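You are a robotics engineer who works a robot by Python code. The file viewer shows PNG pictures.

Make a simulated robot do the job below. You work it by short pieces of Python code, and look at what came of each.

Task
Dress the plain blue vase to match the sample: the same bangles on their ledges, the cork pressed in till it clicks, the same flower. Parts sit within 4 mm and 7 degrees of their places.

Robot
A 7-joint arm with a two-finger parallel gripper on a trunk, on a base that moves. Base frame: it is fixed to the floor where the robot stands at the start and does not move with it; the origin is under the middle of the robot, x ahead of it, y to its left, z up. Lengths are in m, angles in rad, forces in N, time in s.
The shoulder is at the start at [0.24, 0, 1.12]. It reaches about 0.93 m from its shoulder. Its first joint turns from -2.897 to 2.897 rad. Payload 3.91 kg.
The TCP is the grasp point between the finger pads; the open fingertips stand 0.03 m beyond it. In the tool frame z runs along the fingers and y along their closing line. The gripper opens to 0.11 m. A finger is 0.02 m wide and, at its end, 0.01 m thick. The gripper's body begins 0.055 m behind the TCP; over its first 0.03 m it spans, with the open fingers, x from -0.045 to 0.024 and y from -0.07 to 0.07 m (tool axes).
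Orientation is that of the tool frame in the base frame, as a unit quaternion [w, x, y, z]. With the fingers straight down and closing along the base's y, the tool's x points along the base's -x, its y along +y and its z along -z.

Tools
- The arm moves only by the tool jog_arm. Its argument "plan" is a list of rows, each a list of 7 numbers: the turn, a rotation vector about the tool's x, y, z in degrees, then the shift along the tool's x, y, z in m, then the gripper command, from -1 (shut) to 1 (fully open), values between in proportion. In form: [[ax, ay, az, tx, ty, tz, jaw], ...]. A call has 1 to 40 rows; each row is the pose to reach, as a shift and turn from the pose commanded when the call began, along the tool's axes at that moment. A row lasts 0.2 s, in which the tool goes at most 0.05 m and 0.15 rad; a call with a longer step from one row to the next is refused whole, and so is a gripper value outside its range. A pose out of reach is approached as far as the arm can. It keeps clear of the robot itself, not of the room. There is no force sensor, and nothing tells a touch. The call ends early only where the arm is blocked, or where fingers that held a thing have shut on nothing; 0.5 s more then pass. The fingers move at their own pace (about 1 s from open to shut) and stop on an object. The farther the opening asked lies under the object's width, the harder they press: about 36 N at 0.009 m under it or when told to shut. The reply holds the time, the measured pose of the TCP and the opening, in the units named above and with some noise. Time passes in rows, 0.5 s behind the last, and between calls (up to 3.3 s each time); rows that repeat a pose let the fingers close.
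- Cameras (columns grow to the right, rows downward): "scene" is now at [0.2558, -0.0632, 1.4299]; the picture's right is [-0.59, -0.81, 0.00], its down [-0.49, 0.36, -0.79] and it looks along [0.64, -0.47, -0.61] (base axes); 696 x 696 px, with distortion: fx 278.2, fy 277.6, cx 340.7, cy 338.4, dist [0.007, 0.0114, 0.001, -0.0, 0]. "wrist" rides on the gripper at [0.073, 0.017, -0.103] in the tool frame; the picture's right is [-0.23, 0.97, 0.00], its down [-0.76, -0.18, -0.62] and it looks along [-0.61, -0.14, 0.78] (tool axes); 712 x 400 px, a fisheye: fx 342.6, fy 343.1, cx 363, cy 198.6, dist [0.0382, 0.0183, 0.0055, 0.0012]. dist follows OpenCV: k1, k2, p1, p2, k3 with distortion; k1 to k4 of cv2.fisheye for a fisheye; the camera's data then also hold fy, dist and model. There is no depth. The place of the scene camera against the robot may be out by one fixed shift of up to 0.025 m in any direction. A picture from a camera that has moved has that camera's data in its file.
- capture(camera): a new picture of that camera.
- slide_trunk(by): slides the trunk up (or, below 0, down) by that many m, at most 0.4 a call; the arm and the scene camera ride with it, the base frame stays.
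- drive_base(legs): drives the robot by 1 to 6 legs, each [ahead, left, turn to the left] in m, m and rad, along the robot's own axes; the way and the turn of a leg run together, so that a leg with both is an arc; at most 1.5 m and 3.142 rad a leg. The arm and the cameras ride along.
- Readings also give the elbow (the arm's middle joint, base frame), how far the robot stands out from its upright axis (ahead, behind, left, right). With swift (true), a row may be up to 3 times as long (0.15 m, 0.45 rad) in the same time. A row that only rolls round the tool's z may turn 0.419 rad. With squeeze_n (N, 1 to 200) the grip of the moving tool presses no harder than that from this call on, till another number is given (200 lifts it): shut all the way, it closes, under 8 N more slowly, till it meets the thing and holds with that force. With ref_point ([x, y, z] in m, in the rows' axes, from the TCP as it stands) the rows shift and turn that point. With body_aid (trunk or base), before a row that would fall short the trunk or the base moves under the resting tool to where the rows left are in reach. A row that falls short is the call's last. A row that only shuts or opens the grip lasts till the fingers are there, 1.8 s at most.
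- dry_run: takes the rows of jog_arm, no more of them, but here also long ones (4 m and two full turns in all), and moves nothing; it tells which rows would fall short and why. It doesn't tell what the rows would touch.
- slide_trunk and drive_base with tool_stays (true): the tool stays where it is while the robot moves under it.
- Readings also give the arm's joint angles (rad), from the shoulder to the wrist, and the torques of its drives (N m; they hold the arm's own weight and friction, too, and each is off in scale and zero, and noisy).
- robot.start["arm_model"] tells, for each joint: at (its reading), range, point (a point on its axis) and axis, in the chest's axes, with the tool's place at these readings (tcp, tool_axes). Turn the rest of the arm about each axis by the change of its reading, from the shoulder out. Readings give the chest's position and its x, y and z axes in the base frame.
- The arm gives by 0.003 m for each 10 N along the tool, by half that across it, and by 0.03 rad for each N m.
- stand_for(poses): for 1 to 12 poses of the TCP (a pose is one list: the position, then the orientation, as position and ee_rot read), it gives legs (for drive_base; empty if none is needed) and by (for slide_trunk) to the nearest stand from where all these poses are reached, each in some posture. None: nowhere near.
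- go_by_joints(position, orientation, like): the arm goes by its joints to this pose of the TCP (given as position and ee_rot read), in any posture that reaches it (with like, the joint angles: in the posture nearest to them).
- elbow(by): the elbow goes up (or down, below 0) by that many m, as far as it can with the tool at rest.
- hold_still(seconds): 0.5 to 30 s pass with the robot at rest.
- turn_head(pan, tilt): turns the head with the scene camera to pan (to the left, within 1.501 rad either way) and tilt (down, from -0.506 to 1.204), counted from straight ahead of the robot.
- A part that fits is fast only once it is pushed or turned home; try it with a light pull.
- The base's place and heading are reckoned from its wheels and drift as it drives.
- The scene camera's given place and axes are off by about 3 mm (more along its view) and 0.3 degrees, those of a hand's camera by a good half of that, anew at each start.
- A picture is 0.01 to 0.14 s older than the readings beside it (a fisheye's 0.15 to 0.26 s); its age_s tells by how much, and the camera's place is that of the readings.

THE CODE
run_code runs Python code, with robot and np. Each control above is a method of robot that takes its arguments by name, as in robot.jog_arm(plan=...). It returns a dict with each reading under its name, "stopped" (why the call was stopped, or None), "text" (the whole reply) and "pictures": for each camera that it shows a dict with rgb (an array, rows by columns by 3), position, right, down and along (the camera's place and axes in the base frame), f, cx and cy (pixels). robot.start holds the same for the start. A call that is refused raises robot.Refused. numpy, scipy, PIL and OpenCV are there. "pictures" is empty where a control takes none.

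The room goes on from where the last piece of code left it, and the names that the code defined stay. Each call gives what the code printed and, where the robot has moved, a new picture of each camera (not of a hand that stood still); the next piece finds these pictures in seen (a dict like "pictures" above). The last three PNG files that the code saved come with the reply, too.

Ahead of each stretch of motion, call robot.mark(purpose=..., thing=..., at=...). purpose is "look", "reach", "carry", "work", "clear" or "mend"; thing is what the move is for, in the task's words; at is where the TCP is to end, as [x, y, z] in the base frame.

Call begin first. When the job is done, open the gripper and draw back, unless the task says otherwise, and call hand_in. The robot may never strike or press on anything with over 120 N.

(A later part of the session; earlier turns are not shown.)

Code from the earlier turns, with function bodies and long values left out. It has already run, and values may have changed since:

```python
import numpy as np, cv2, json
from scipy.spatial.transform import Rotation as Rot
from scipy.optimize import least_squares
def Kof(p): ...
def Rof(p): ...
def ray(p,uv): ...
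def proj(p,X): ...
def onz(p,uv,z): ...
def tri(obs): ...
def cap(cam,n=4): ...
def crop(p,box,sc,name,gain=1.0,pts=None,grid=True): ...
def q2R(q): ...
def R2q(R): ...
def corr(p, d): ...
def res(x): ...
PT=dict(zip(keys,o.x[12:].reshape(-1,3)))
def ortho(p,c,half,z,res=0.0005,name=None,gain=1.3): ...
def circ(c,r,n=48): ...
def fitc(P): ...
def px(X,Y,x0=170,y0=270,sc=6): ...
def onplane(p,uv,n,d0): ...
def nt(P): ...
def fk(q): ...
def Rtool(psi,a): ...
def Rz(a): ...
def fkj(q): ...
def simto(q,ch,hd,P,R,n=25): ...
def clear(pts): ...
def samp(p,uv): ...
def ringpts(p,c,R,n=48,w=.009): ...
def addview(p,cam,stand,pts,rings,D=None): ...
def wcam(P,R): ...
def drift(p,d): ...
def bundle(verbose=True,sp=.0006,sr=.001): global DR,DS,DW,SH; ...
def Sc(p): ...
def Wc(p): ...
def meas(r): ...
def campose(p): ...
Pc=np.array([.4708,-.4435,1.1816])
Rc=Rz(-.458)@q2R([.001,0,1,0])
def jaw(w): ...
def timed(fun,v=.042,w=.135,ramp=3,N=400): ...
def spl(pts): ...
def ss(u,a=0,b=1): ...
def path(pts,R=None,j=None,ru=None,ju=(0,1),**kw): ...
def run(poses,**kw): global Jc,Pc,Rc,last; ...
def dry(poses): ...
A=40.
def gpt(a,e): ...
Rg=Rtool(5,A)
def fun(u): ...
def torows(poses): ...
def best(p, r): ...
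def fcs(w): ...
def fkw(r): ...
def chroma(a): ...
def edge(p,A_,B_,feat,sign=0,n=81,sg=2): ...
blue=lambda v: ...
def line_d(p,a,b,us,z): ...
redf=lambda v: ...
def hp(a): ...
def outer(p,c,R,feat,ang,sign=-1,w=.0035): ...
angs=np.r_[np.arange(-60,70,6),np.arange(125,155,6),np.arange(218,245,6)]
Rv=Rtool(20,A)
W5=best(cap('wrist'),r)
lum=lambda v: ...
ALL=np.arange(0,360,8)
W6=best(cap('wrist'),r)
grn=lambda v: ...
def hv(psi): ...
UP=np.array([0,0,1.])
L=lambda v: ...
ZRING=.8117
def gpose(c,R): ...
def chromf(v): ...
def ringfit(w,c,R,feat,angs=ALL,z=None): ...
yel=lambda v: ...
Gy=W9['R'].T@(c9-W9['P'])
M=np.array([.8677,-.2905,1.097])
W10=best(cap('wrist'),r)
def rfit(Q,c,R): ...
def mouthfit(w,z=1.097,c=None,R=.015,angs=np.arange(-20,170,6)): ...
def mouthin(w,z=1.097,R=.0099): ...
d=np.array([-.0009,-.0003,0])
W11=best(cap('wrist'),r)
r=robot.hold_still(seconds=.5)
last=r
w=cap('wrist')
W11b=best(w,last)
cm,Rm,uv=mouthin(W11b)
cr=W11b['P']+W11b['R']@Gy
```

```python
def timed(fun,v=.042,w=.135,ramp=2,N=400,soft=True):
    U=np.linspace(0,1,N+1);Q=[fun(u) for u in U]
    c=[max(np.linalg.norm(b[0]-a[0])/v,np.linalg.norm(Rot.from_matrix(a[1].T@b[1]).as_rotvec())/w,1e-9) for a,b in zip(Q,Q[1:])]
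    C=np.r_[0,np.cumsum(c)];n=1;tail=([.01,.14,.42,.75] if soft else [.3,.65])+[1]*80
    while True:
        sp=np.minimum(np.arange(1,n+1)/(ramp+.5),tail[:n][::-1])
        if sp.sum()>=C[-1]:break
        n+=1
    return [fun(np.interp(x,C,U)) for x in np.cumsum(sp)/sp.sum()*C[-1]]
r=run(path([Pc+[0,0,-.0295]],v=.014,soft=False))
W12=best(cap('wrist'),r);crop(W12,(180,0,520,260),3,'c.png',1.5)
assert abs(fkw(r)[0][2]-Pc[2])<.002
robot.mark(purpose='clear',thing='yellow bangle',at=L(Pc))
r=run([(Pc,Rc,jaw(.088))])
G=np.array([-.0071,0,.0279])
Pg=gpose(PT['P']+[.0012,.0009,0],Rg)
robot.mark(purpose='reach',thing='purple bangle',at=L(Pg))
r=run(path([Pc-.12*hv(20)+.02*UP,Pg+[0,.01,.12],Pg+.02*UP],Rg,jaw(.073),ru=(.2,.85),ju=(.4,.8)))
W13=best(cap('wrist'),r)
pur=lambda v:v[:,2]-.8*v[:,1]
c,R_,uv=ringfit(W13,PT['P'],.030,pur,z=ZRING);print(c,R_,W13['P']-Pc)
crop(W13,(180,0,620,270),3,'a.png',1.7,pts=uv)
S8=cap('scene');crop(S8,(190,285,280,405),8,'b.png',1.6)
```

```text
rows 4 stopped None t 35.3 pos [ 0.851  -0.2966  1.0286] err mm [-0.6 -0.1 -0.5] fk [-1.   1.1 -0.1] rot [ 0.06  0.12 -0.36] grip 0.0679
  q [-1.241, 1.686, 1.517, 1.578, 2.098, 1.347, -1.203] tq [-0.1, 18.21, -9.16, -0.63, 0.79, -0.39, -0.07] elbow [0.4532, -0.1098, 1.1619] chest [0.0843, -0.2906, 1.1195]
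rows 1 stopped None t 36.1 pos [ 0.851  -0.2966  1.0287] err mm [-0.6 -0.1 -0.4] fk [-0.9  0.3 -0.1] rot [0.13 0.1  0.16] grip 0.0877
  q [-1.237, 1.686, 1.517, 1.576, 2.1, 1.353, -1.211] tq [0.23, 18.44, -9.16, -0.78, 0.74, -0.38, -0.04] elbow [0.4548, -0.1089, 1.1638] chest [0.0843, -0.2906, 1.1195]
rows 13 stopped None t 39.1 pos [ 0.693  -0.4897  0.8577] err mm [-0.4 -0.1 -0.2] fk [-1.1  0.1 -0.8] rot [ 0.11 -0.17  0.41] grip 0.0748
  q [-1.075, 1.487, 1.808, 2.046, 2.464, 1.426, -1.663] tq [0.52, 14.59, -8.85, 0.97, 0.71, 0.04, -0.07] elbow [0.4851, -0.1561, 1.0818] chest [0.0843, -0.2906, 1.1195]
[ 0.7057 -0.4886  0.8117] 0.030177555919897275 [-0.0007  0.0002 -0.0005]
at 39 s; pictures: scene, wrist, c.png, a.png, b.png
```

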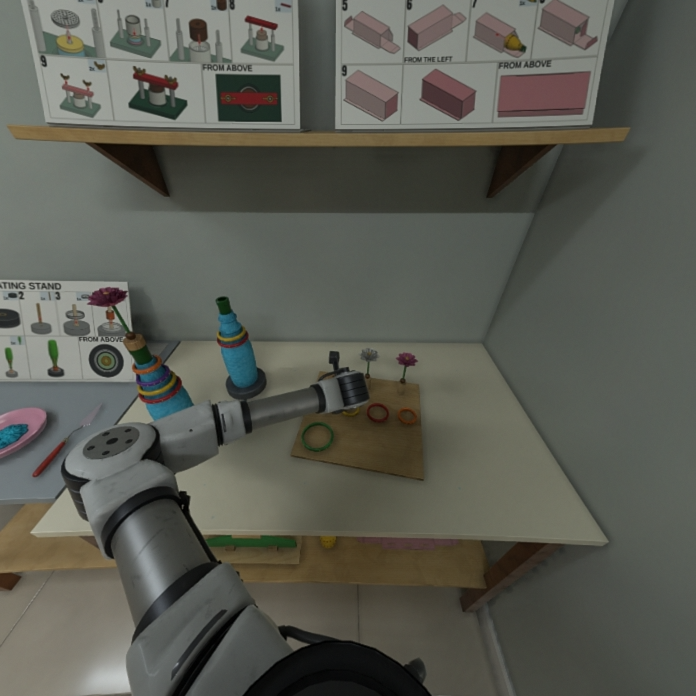

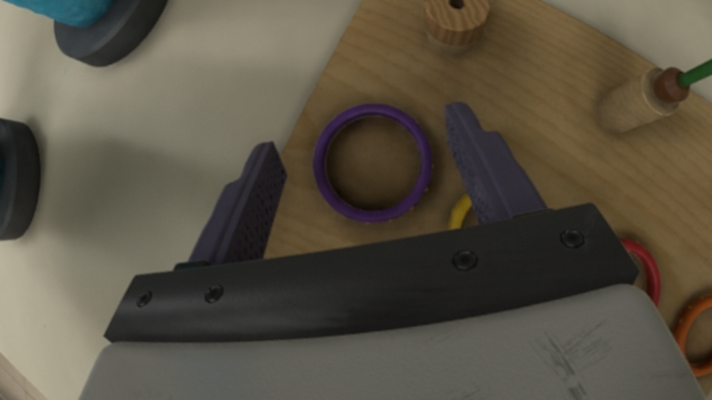

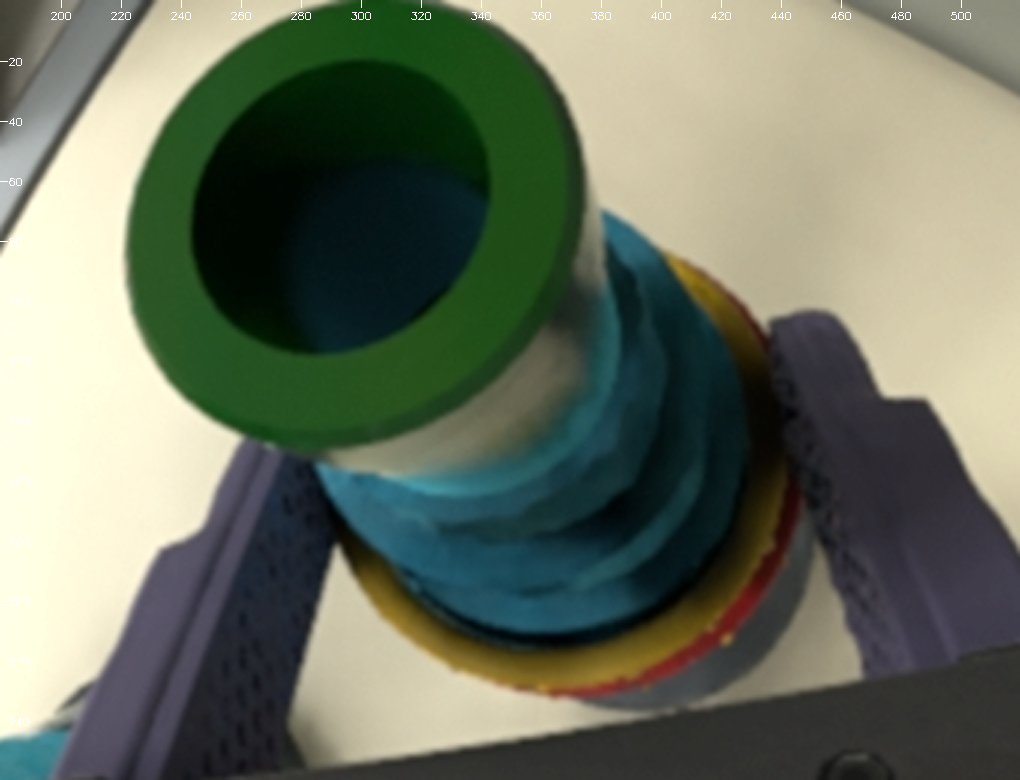

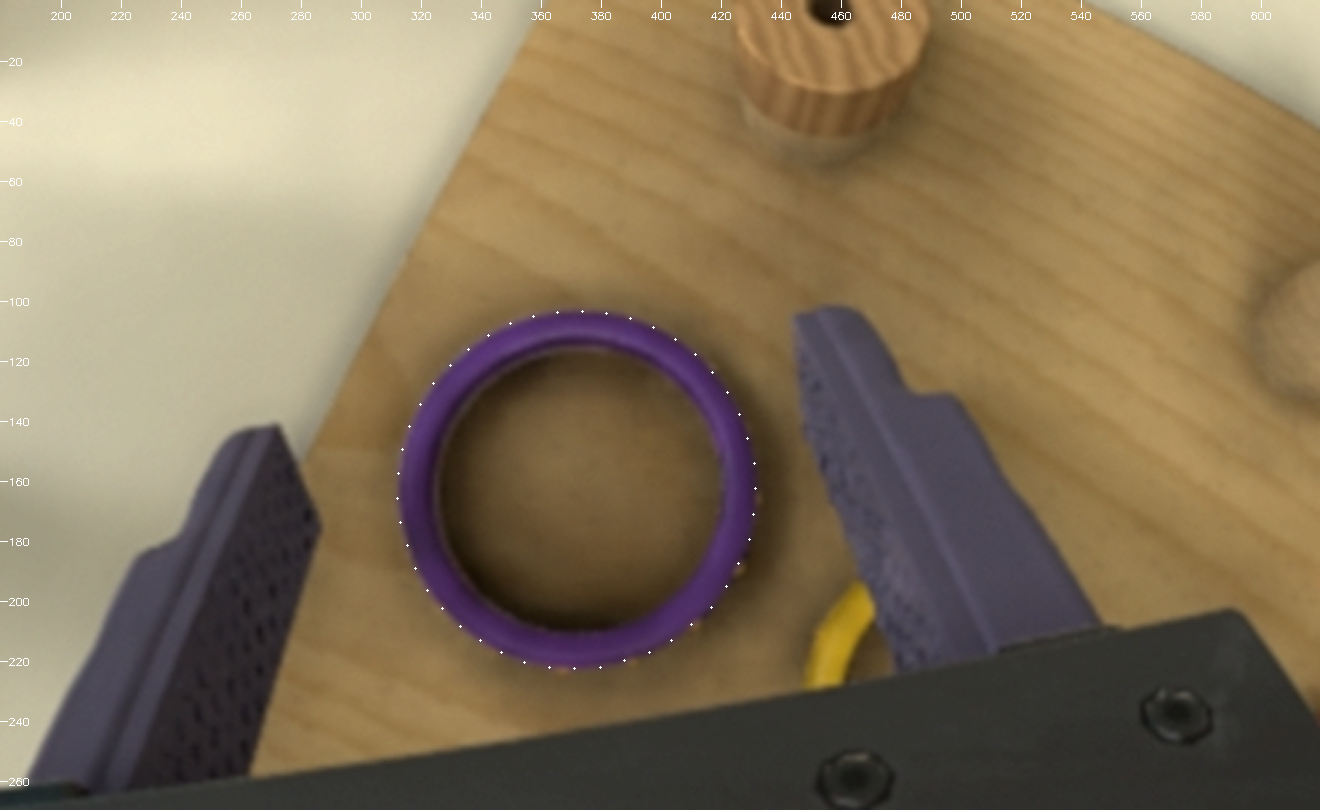

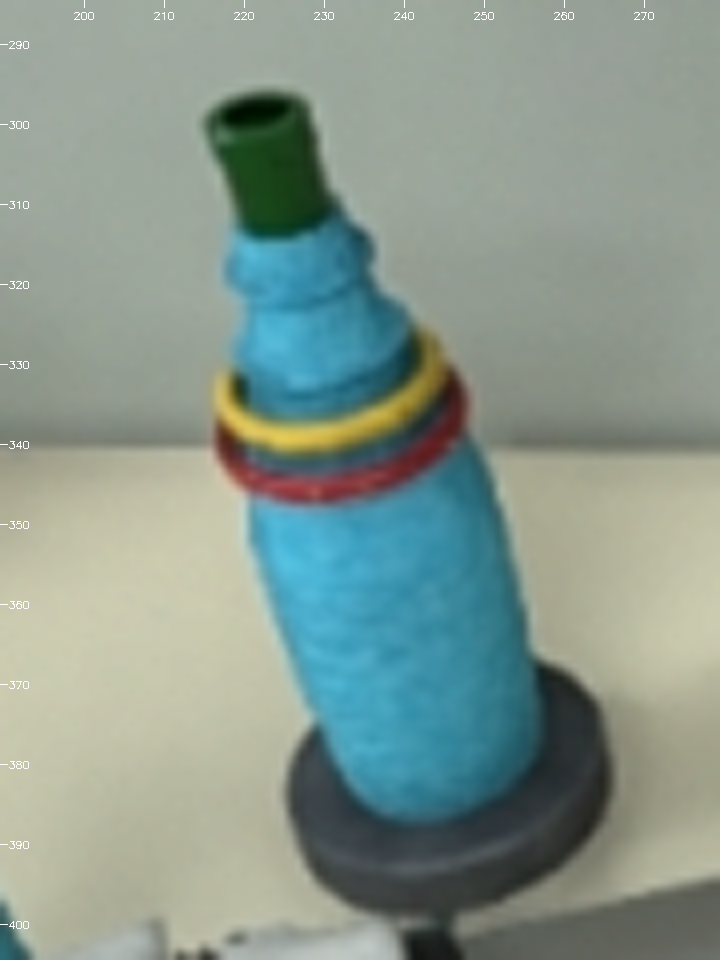

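```python
Pg=gpose(c,Rg);Pg[:2]-=(W13['P']-Pc)[:2];Pg[2]+=.0002
r=run(path([Pg],v=.014,soft=False)+[(Pg,Rg,jaw(.046))])
W14=best(cap('wrist'),r);c9,R9,uv=ringfit(W14,c,.030,pur,angs,z=ZRING);Gp=W14['R'].T@(c9-W14['P']);print(c9,R9,Gp)
crop(W14,(220,20,520,260),3,'b.png',1.7,pts=uv)
assert .054<r['grip_width']<.062
M=np.array([.8674,-.2906,1.097])
Pt=M-Rv@Gp
robot.mark(purpose='carry',thing='purple bangle',at=L(np.r_[M[:2],1.0215]-Rv@Gp))
ps=path([Pc+[0,0,.16],Pt+[-.06,-.075,.04],Pt+.05*UP,Pt+.01*UP,Pt-.033*UP],Rv,ru=(.05,.6),v=.036)
print(np.array([p[0]-Pt for p in ps])[-10:])
r=run(ps)
W15=best(cap('wrist'),r);cm,Rm,uv=mouthin(W15);cr=W15['P']+W15['R']@Gp;print(cm,Rm,cr,cm-cr)
c10,R10,uv2=ringfit(W15,cr,R9,pur,angs+15);print(c10,R10)
crop(W15,(220,40,520,260),4,'a.png',1.5,pts=np.vstack([uv,uv2]))
```

```text
rows 5 stopped None t 41.6 pos [ 0.6945 -0.49    0.8392] err mm [ 0.5 -0.   1.1] fk [0.1 1.3 0.2] rot [ 0.04 -0.06  0.26] grip 0.0582
  q [-1.072, 1.461, 1.841, 2.025, 2.503, 1.405, -1.672] tq [0.25, 14.58, -8.53, 1.24, 0.78, -0.01, -0.05] elbow [0.4826, -0.1553, 1.0716] chest [0.0843, -0.2906, 1.1195]
[ 0.706  -0.4873  0.8117] 0.03022479204526468 [-0.008  -0.0005  0.0285]
[[-0.0847 -0.1037 -0.0033]
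 [-0.0673 -0.083   0.0183]
 [-0.0484 -0.0602  0.0361]
 [-0.0275 -0.0344  0.0454]
 [-0.0061 -0.0076  0.0429]
 [ 0.     -0.      0.0127]
 [ 0.      0.     -0.0133]
 [ 0.      0.     -0.0278]
 [ 0.      0.     -0.0327]
 [ 0.      0.     -0.033 ]]
rows 19 stopped None t 45.6 pos [ 0.8581 -0.2947  1.0912] err mm [1.9 0.6 0.2] fk [0.9 1.7 1.9] rot [-0.04 -0.15 -0.28] grip 0.0582
  q [-1.216, 1.74, 1.417, 1.504, 2.035, 1.415, -1.117] tq [-0.04, 18.4, -8.9, -0.9, 0.76, -0.43, -0.07] elbow [0.4554, -0.1157, 1.1841] chest [0.0845, -0.2911, 1.1192]
[ 0.8677 -0.2905  1.097 ] 0.009719345618218824 [ 0.8687 -0.2889  1.0652] [-0.0011 -0.0015  0.0318]
[ 0.8687 -0.2888  1.0652] 0.029923444960270492
at 46 s; pictures: scene, wrist, b.png, a.png
```

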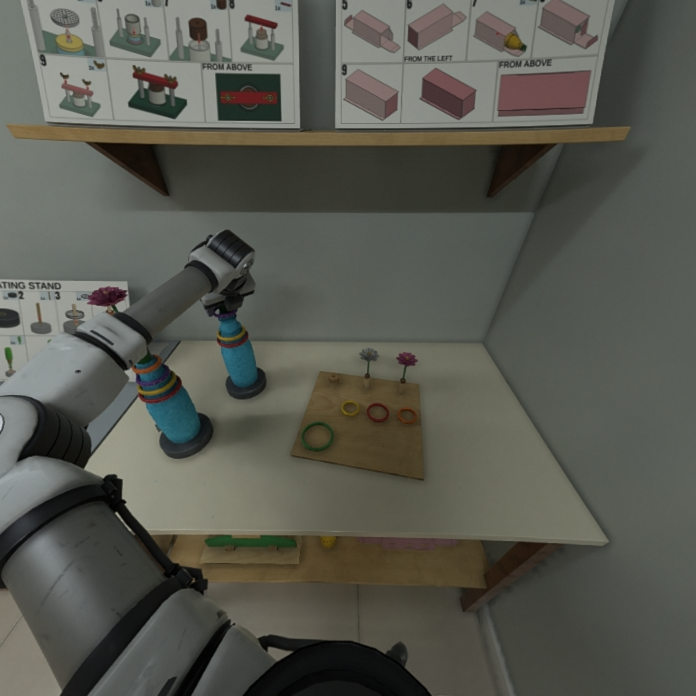

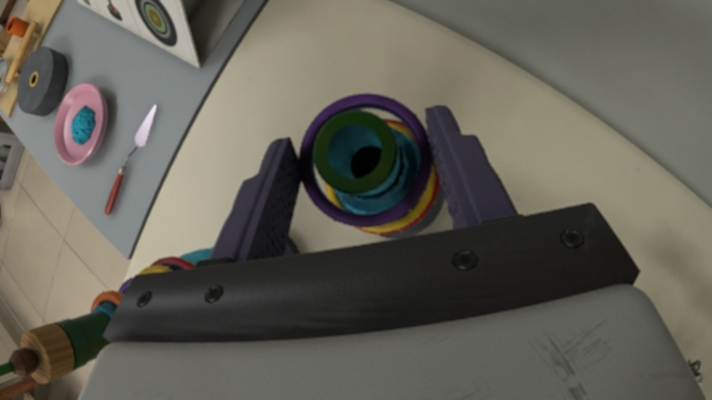

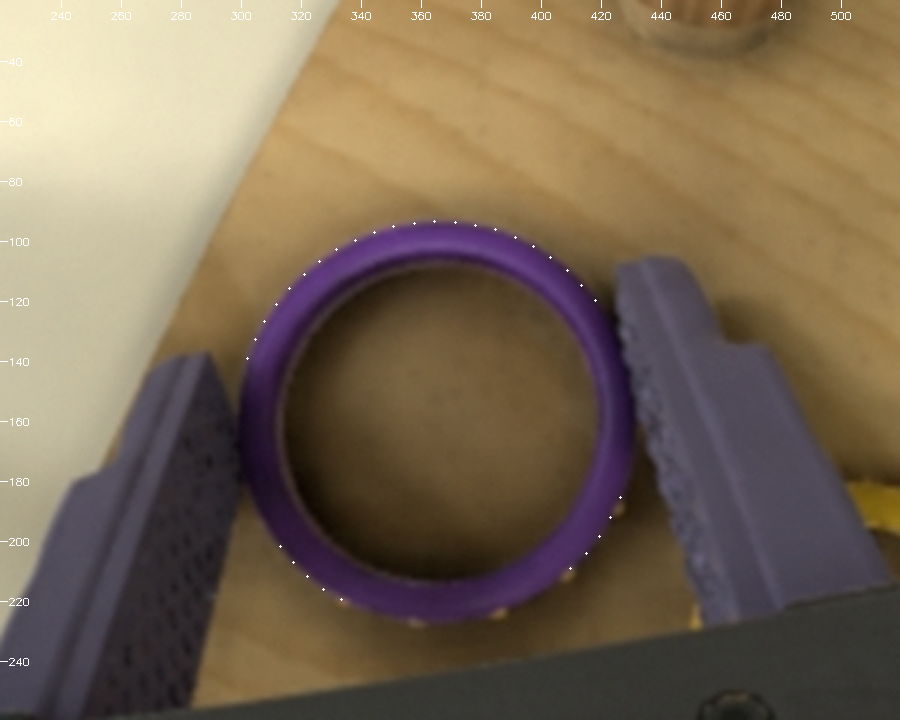

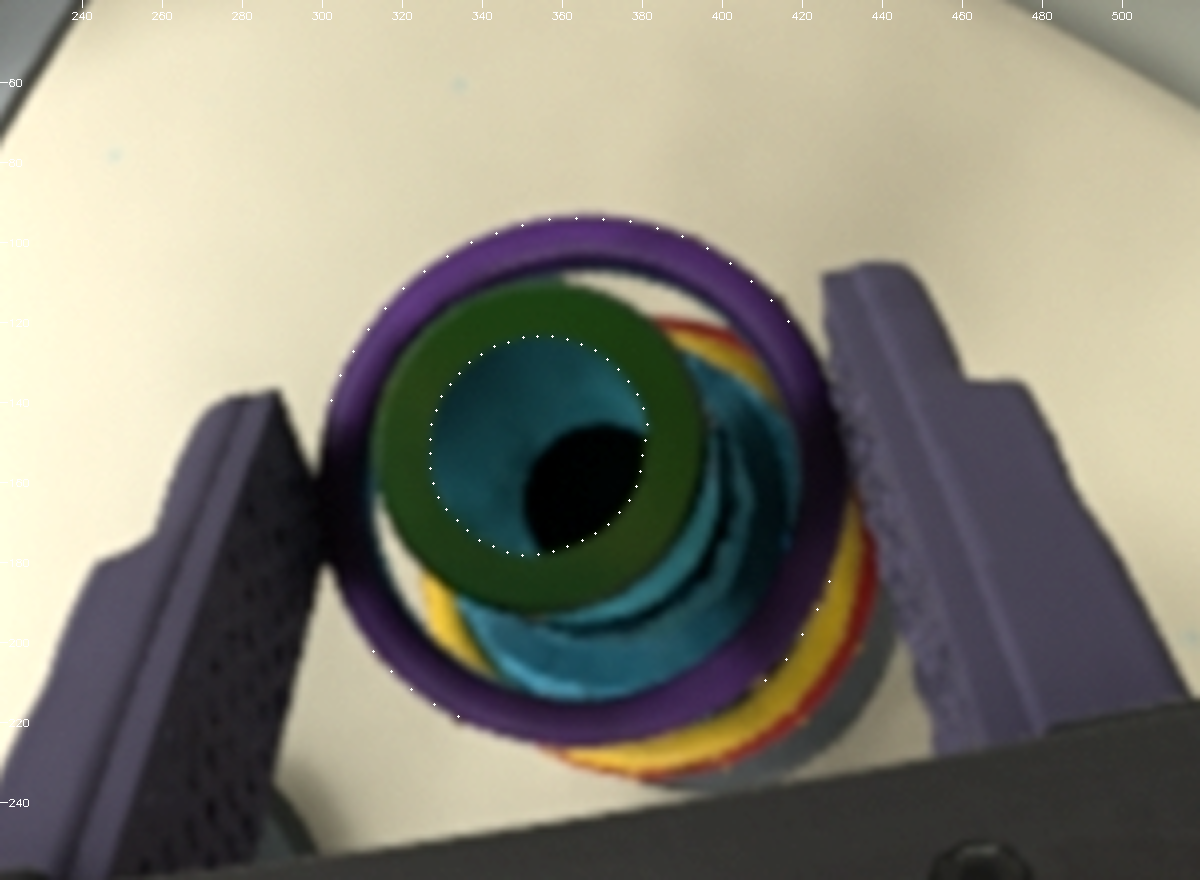

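```python
d=np.array([-.0007,-.0011,0])
r=run(path([Pc+d+[0,0,-.003],Pc+d+[0,0,-.0432]],v=.014,soft=False))
W16=best(cap('wrist'),r);crop(W16,(180,0,520,260),3,'c.png',1.5)
cr=W16['P']+W16['R']@Gp;c10,R10,uv2=ringfit(W16,cr,R9,pur,np.arange(150,260,5));print(cr,c10,R10)
assert abs(fkw(r)[0][2]-Pc[2])<.0025 and np.linalg.norm(c10-cr)<.002
robot.mark(purpose='clear',thing='purple bangle',at=L(Pc))
r=run([(Pc,Rc,jaw(.078))])
Pg=gpose(PT['O']+[.0010,.0009,0],Rg)
robot.mark(purpose='reach',thing='orange bangle',at=L(Pg))
r=run(path([Pc-.12*hv(20)+.015*UP,np.array([.59,-.53,1.02]),Pg+[0,0,.09],Pg+.02*UP],Rg,jaw(.062),ru=(.2,.85),ju=(.4,.8)))
W17=best(cap('wrist'),r)
org=lambda v:v[:,0]-.7*v[:,1]-1.2*v[:,2]
c,R_,uv=ringfit(W17,PT['O'],.025,org,z=ZRING);print(c,R_,W17['P']-Pc)
crop(W17,(180,0,620,270),3,'a.png',1.7,pts=uv)
S8=cap('scene');crop(S8,(190,285,280,405),8,'b.png',1.6)
```

```text
rows 5 stopped None t 46.9 pos [ 0.8547 -0.2966  1.0479] err mm [-0.8 -0.2  0.1] fk [-0.4  0.8  1.2] rot [ 0.03 -0.14 -0.14] grip 0.0582
  q [-1.227, 1.686, 1.47, 1.55, 2.096, 1.381, -1.169] tq [0.67, 18.02, -8.74, 0.01, 0.4, -0.37, -0.09] elbow [0.4576, -0.1118, 1.1656] chest [0.0845, -0.2911, 1.1192]
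[ 0.8663 -0.2913  1.0215] [ 0.8664 -0.2915  1.0215] 0.03032258552279818
rows 1 stopped None t 47.7 pos [ 0.8545 -0.2968  1.0477] err mm [-1.  -0.4 -0.1] fk [-0.9  0.2  0.7] rot [ 0.03 -0.14 -0.14] grip 0.0784
  q [-1.227, 1.686, 1.471, 1.552, 2.096, 1.381, -1.169] tq [0.3, 18.25, -9.27, -0.99, 0.71, -0.38, -0.02] elbow [0.4576, -0.1118, 1.1656] chest [0.0845, -0.2911, 1.1192]
rows 18 stopped None t 51.5 pos [ 0.5765 -0.682   0.8577] err mm [-0.5 -0.4 -0.2] fk [-0.3  0.   0.5] rot [-0.14  0.08  0.07] grip 0.0632
  q [-0.485, 1.595, 1.864, 1.95, 2.276, 1.625, -2.093] tq [-0.22, 15.64, -8.27, 0.32, 0.71, 0.17, -0.03] elbow [0.535, -0.3581, 1.1165] chest [0.084, -0.2911, 1.1204]
[ 0.5891 -0.6805  0.8117] 0.024786386254768596 [-0.0003  0.0002  0.0002]
at 52 s; pictures: scene, wrist, c.png, a.png, b.png
```

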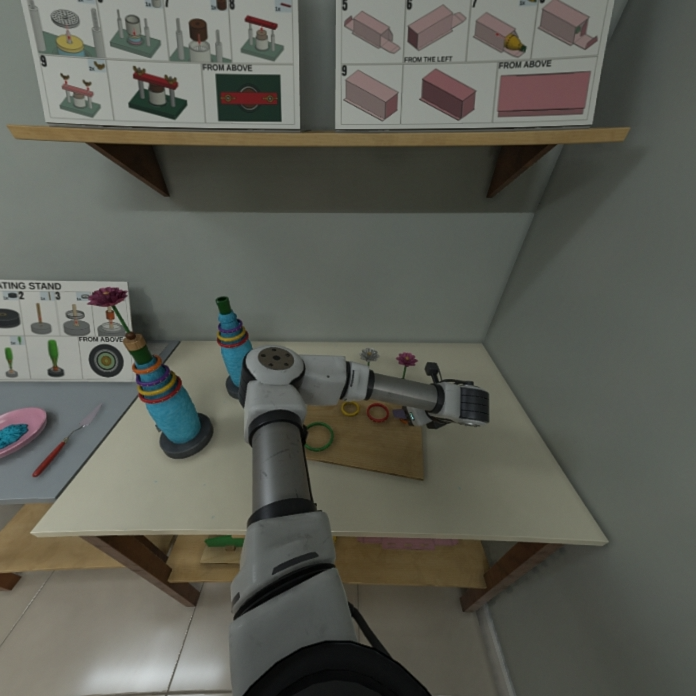

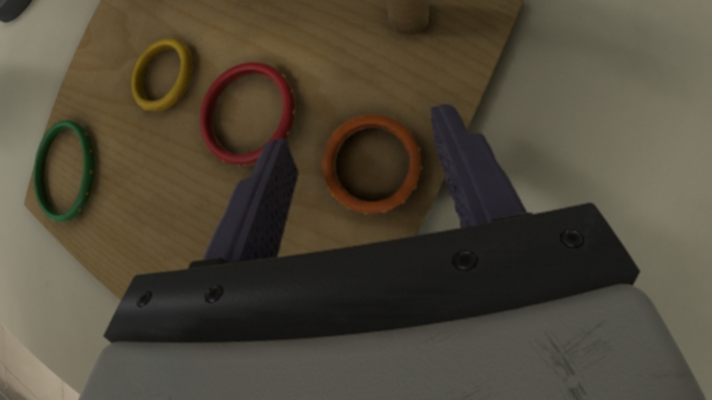

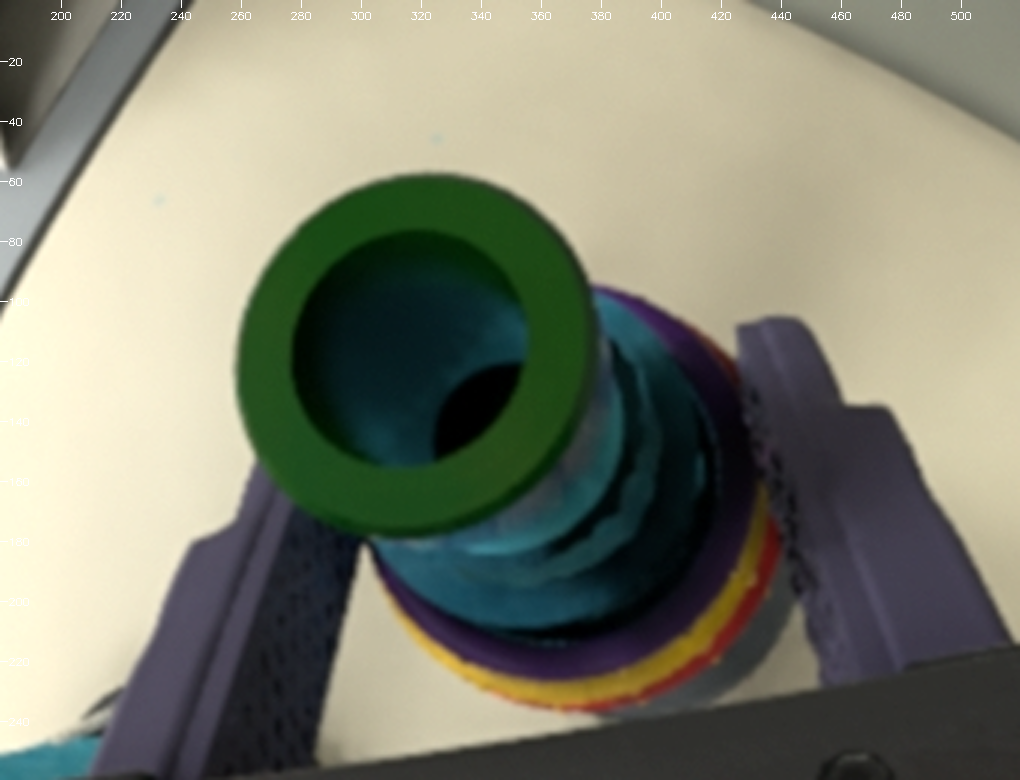

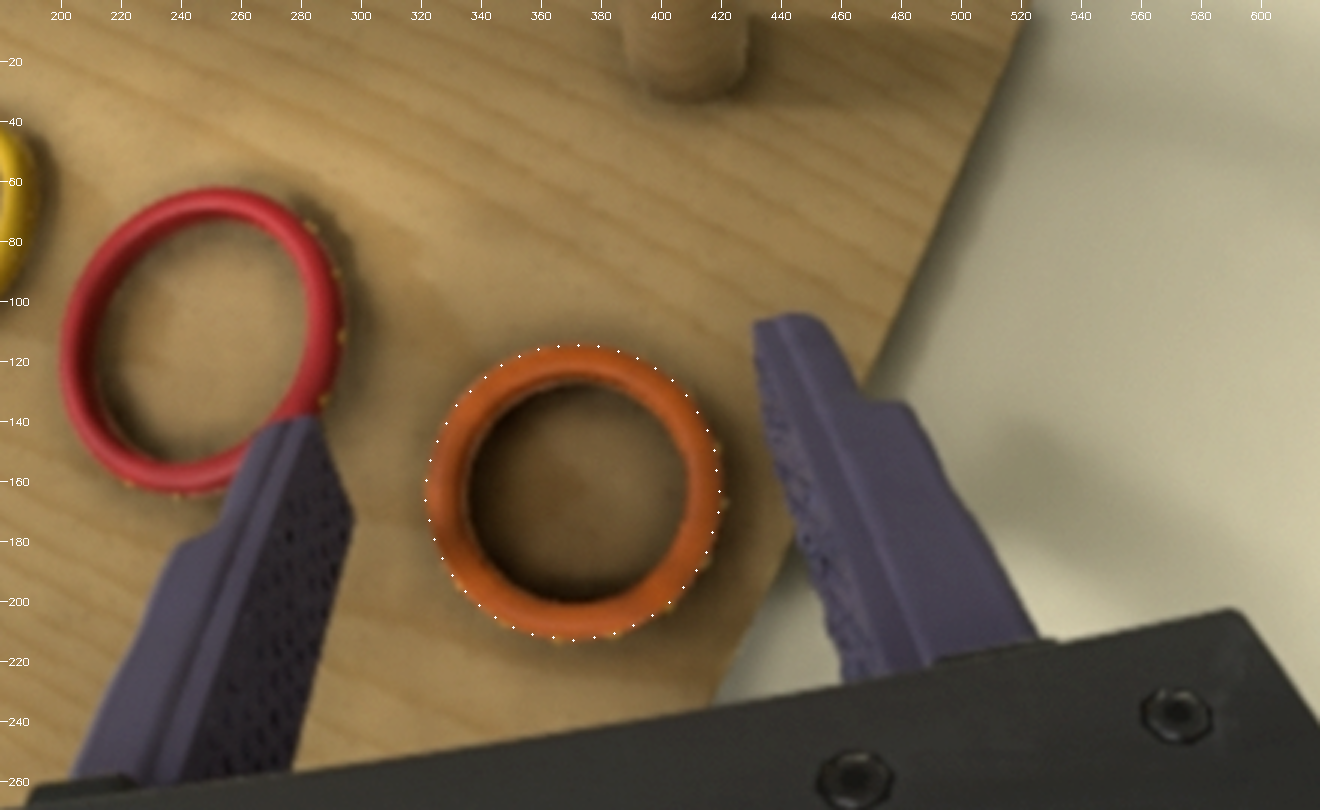

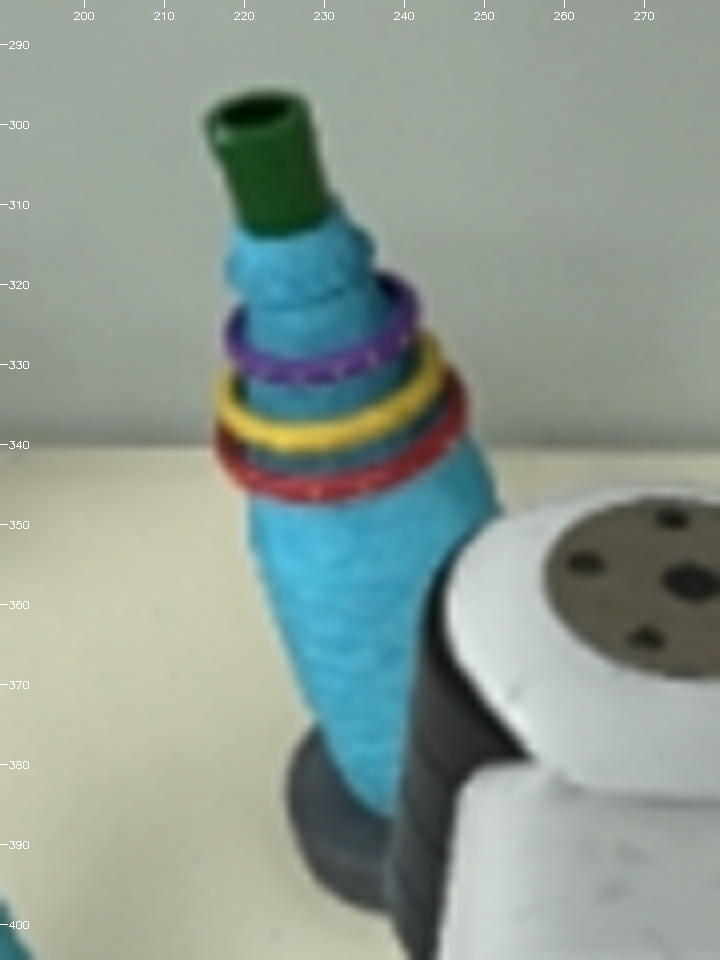

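```python
Pg=gpose(c,Rg);Pg[:2]-=(W17['P']-Pc)[:2];Pg+=[.0003,-.0002,.0001]
r=run(path([Pg],v=.014,soft=False)+[(Pg,Rg,jaw(.036))])
W18=best(cap('wrist'),r);c9,R9,uv=ringfit(W18,c,.025,org,angs,z=ZRING);Go=W18['R'].T@(c9-W18['P']);print(c9,R9,Go)
assert .044<r['grip_width']<.052
Pt=M-Rv@Go
robot.mark(purpose='carry',thing='orange bangle',at=L(np.r_[M[:2],1.050]-Rv@Go))
ps=path([Pc+[0,0,.18],Pt+[-.1,-.13,.025],Pt+.045*UP,Pt+.013*UP],Rv,ru=(.1,.7))
r=run(ps)
W19=best(cap('wrist'),r);cm,Rm,uv=mouthin(W19);cr=W19['P']+W19['R']@Go;print(cm,Rm,cr,cm-cr,mouthfit(W19)[:2])
c10,R10,uv2=ringfit(W19,cr,R9,org,angs+15);print(c10,R10)
crop(W19,(260,70,480,250),5,'a.png',1.5,pts=np.vstack([uv,uv2]))
```

```text
rows 5 stopped None t 54.1 pos [ 0.5749 -0.6826  0.8392] err mm [-2.3 -0.6  1.2] fk [-1.7  0.2  0.3] rot [ 0.11 -0.17  0.41] grip 0.0489
  q [-0.473, 1.566, 1.899, 1.934, 2.314, 1.614, -2.114] tq [0.42, 14.94, -7.31, 0.17, 0.52, 0.01, -0.06] elbow [0.5343, -0.3648, 1.108] chest [0.0838, -0.2909, 1.1204]
[ 0.5895 -0.6795  0.8117] 0.02499683087211994 [-0.0064 -0.0005  0.0297]
rows 20 stopped None t 58.4 pos [ 0.8549 -0.2945  1.1362] err mm [ 0.7  1.4 -0.7] fk [1.4 1.7 0.4] rot [-0.21 -0.07  0.15] grip 0.0485
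  q [-1.206, 1.827, 1.401, 1.457, 1.95, 1.431, -1.091] tq [0.4, 17.86, -8.82, -1.81, 0.61, -0.46, -0.01] elbow [0.4521, -0.1248, 1.2159] chest [0.084, -0.291, 1.1204]
[ 0.8675 -0.2891  1.097 ] 0.009900866791711118 [ 0.8686 -0.2891  1.1099] [-0.0011  0.0001 -0.0129] (array([ 0.8672, -0.2896,  1.097 ]), np.float64(0.015059550893381858))
[ 0.8685 -0.2893  1.1099] 0.0251034986058097
at 58 s; pictures: scene, wrist, a.png
```

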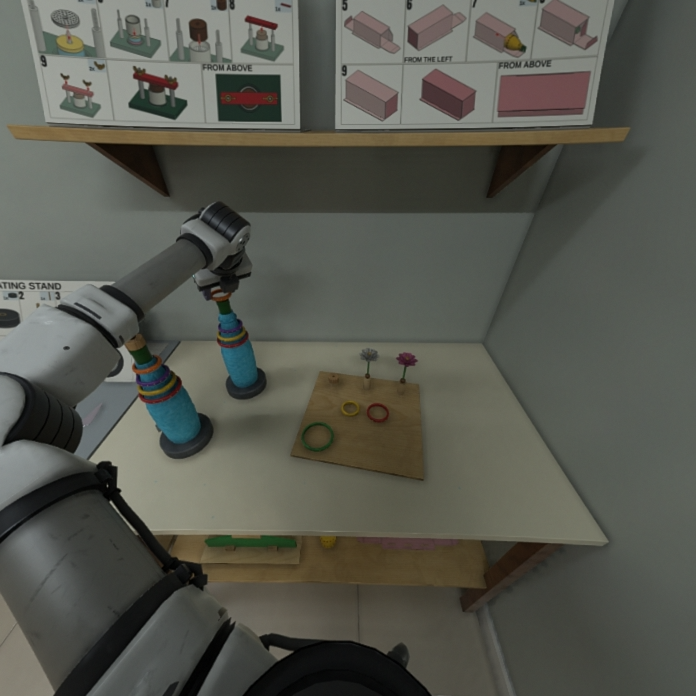

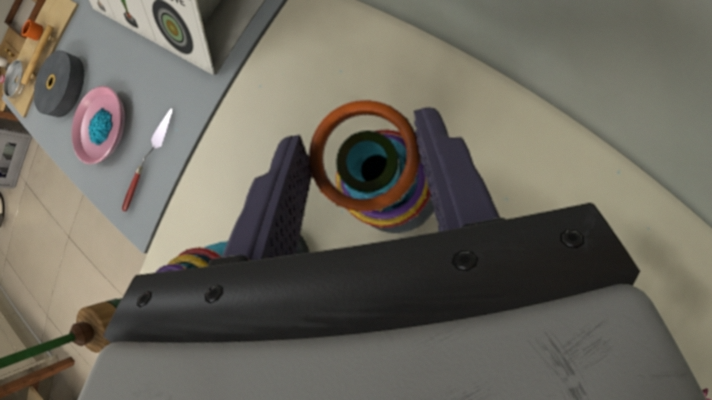

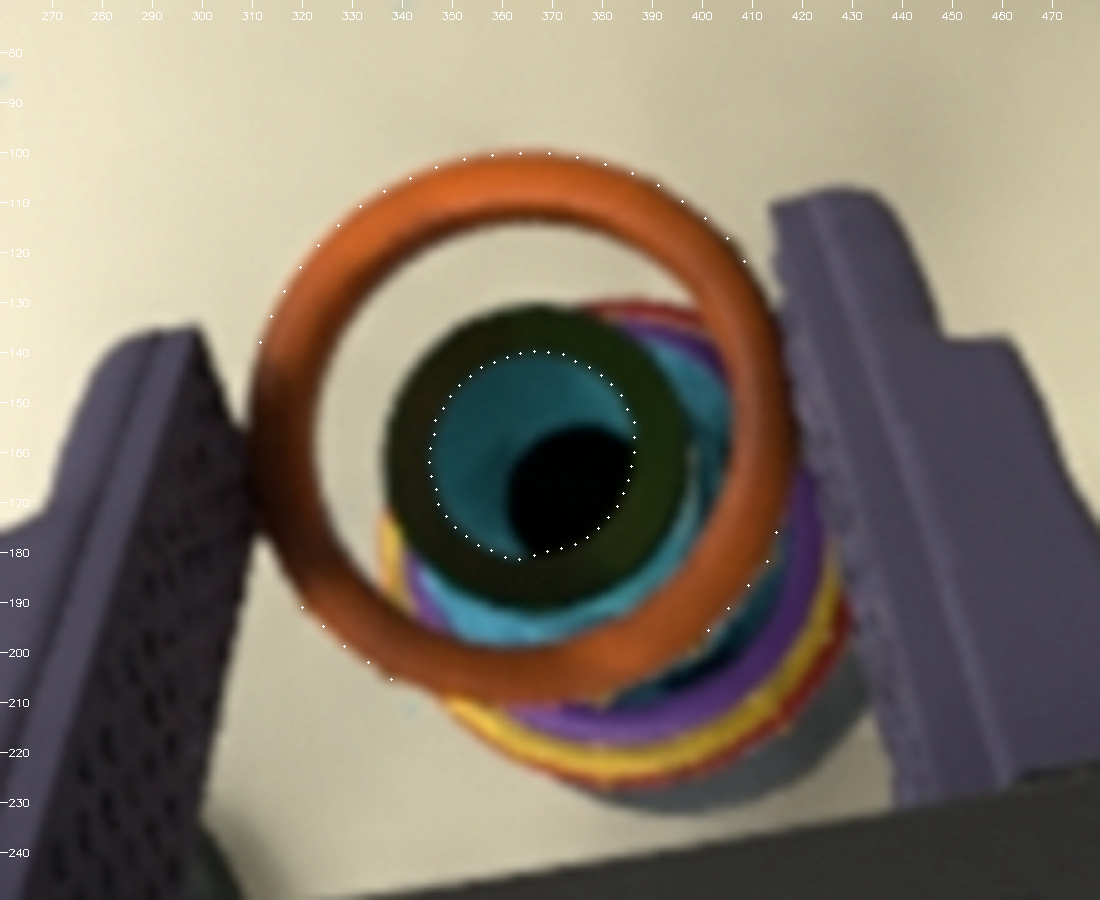

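```python
d=np.array([0,.0004,0])
r=run(path([Pc+d+[0,0,-.005],Pc+d+[0,0,-.0595]],v=.016,soft=False))
W20=best(cap('wrist'),r)
cr=W20['P']+W20['R']@Go;c10,R10,uv2=ringfit(W20,cr,R9,org,np.arange(150,300,5));print(cr,c10,R10)
assert abs(fkw(r)[0][2]-Pc[2])<.0025 and np.linalg.norm(c10-cr)<.003
robot.mark(purpose='clear',thing='orange bangle',at=L(Pc))
r=run([(Pc,Rc,jaw(.068))])
W21=best(cap('wrist'),r);print(mouthin(W21)[:2]);crop(W21,(220,40,520,260),4,'c.png',1.5)
Rk=Rtool(-45,A);Gk=gpt(A,.007);CK=np.array([.7725,-.537,.839])
Pg=CK-.006*UP-Rk@Gk
robot.mark(purpose='reach',thing='cork',at=L(Pg))
r=run(path([Pc-.11*hv(20)+.01*UP,Pg+[-.035,.045,.15],Pg+.035*UP],Rk,jaw(.047),ru=(.2,.85),ju=(.4,.8)))
W22=best(cap('wrist'),r)
crop(W22,(260,70,480,250),5,'a.png',1.6)
S8=cap('scene');crop(S8,(190,285,280,405),8,'b.png',1.6)
```

```text
rows 6 stopped None t 60.0 pos [ 0.8542 -0.2962  1.077 ] err mm [ 0.  -0.7 -0.4] fk [0.5 0.3 0. ] rot [-0.21 -0.07  0.15] grip 0.0485
  q [-1.225, 1.754, 1.468, 1.527, 2.023, 1.379, -1.159] tq [0.87, 17.83, -8.75, -1.21, 0.77, -0.4, -0.08] elbow [0.4488, -0.1131, 1.1904] chest [0.084, -0.291, 1.1204]
[ 0.868  -0.2903  1.0507] [ 0.8674 -0.2907  1.0507] 0.024686595383692198
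rows 1 stopped None t 60.8 pos [ 0.8542 -0.2965  1.0769] err mm [ 0.  -1.  -0.5] fk [0.5 0.3 0. ] rot [-0.21 -0.07  0.15] grip 0.0677
  q [-1.225, 1.754, 1.468, 1.527, 2.023, 1.379, -1.159] tq [0.31, 18.41, -8.97, -1.3, 0.71, -0.38, -0.04] elbow [0.4488, -0.1131, 1.1904] chest [0.084, -0.2911, 1.1204]
(array([ 0.8672, -0.291 ,  1.097 ]), np.float64(0.009704873628096012))
rows 17 stopped None t 64.5 pos [ 0.7628 -0.5285  0.8891] err mm [-0.6 -0.6 -1.3] fk [-0.7 -0.6 -1.3] rot [ 0.18  0.03 -0.13] grip 0.0466
  q [-1.148, 1.421, 1.635, 1.766, 1.979, 0.88, -0.387] tq [0.14, 15.76, -9.62, 1.18, 0.33, -0.81, -0.03] elbow [0.47, -0.136, 1.0618] chest [0.084, -0.291, 1.1204]
at 65 s; pictures: scene, wrist, c.png, a.png, b.png
```

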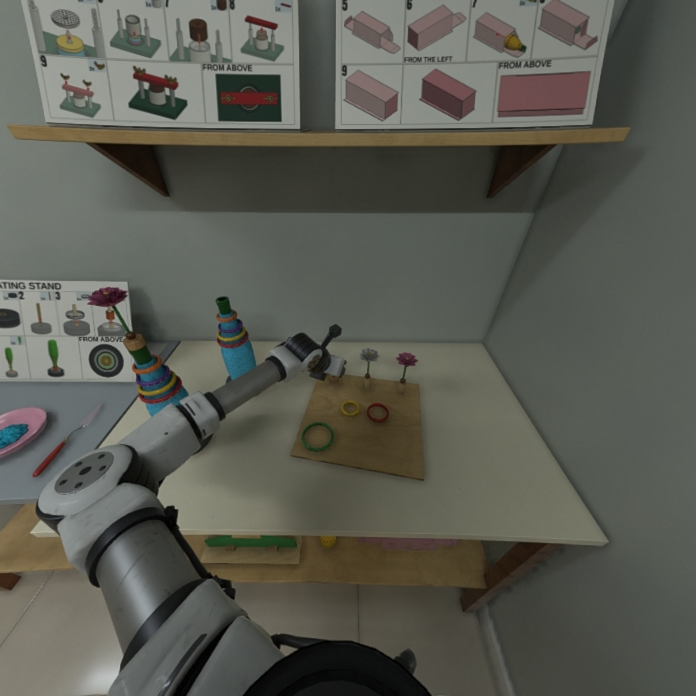

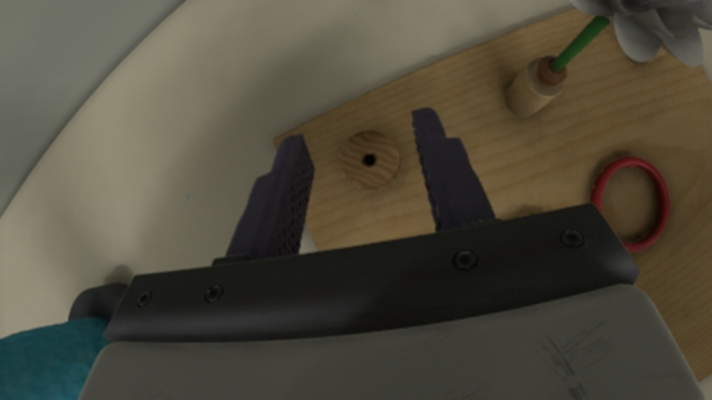

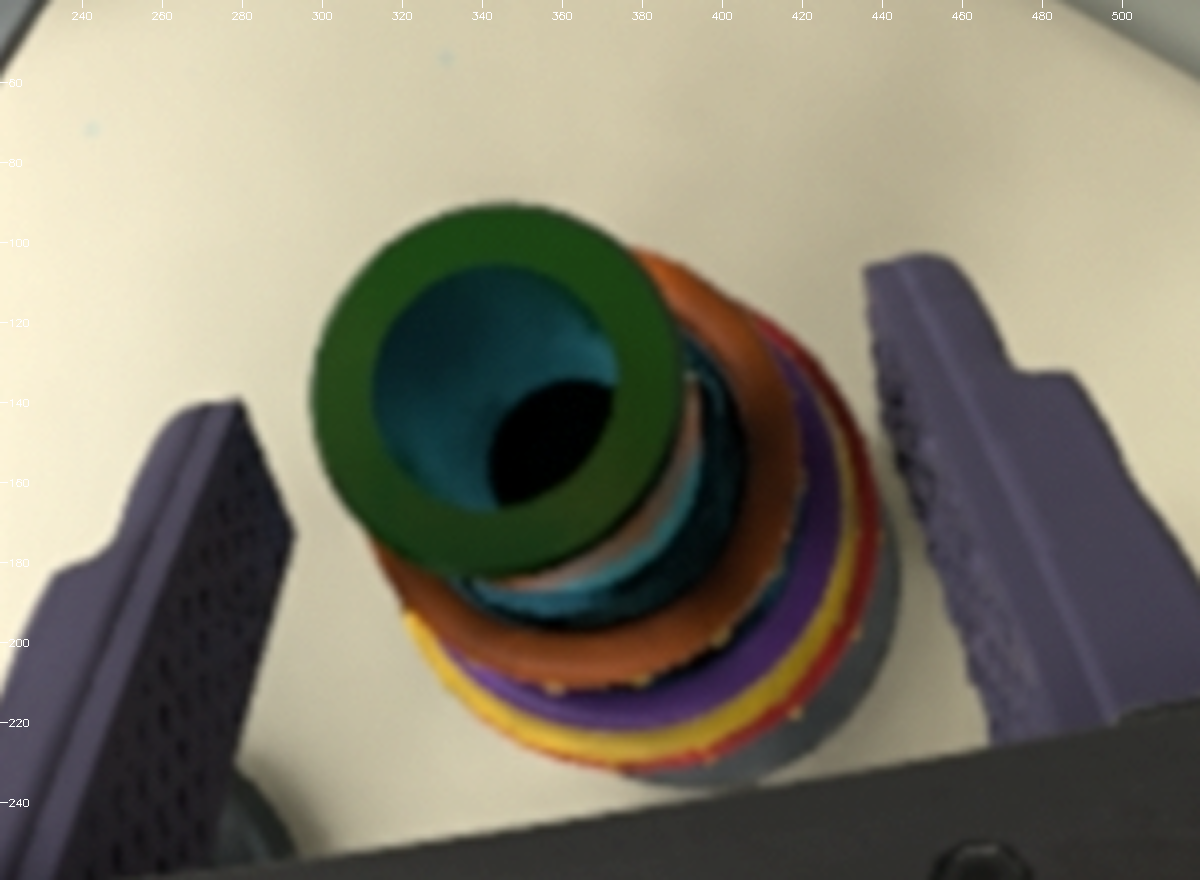

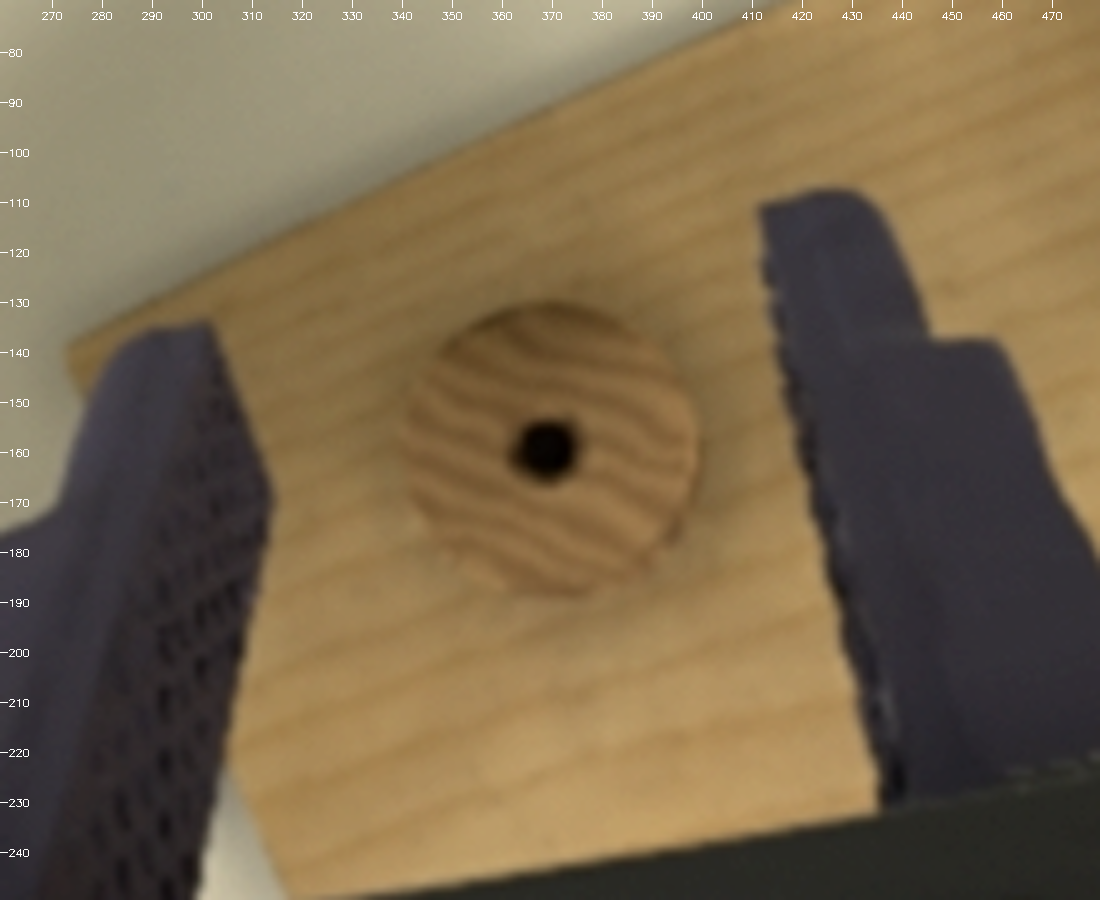

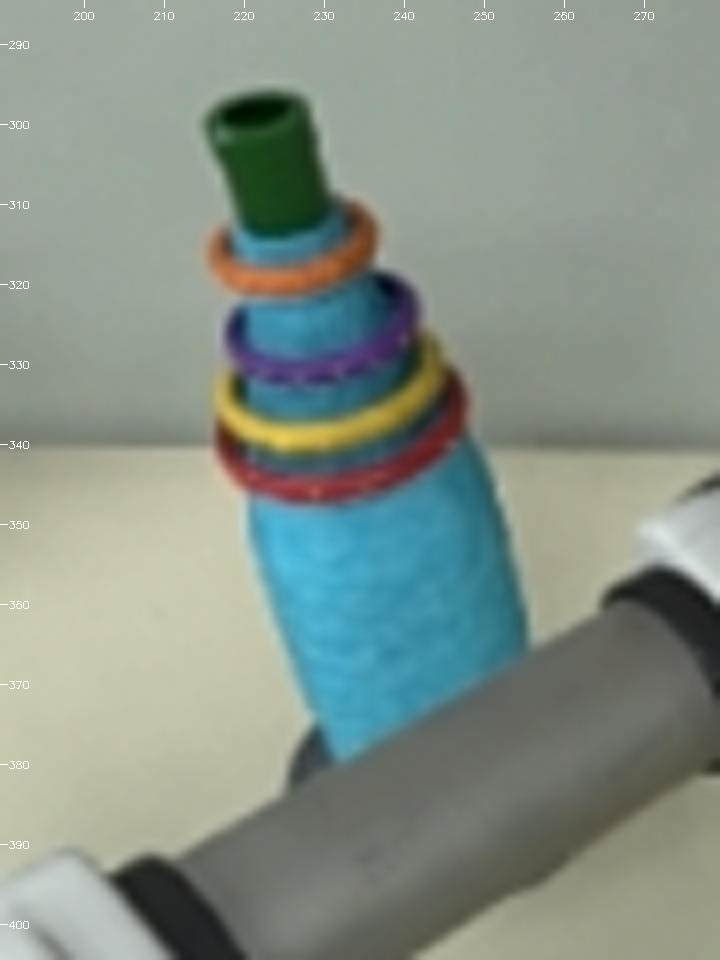

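```python
def holefit(w,c,R=.0033):
    p=Wc(w);c=np.array(c,float)
    for ww in(.0025,.0015):
        uv=outer(p,c,R,lum,np.arange(0,360,12),+1,ww);x,y,R=rfit(onz(p,uv,c[2]),c,R);c[:2]=x,y
    return c,R,uv
ch,Rh,uvh=holefit(W22,onz(Wc(W22),[px(546,451,260,70,5)],.839)[0]);print(ch,Rh)
X,e=tri([(Wc(W22),proj(Wc(W22),ch)[0]),(Wc(W13),(456.3,3.0))]);print(X,e)
print('white bead',tri([(Wc(W22),(551.5,71)),(Wc(W13),(671.5,86))]))
pts=np.vstack([circ(X,.0155,24),circ(X-.016*UP,.0155,24),circ(np.r_[X[:2],.8076],.0155,24),circ(X,Rh,8)])
crop(W13,(410,0,510,75),10,'a.png',1.7,pts=proj(Wc(W13),pts))
crop(W13,(585,45,712,145),8,'b.png',1.7)
crop(W22,(490,0,640,130),7,'c.png',1.7)
print('head',fitc(onz(Wc(W22),[px(*a,260,70,5) for a in[(545,300),(640,332),(700,440),(680,535),(565,598),(425,535),(400,440),(440,340)]],X[2])))
```

```text
[ 0.7734 -0.5381  0.839 ] 0.0031918515834247476
[ 0.774  -0.5382  0.8358] [np.float64(3.117484369161814e-05), np.float64(3.1174843691607785e-05)]
white bead (array([ 0.7221, -0.6235,  0.8578]), [np.float64(8.33284632466103e-05), np.float64(8.332846324684492e-05)])
head (np.float64(0.7740600354918424), np.float64(-0.5384556085439132), np.float64(0.01593606162710228))
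at 65 s; pictures: a.png, b.png, c.png
```

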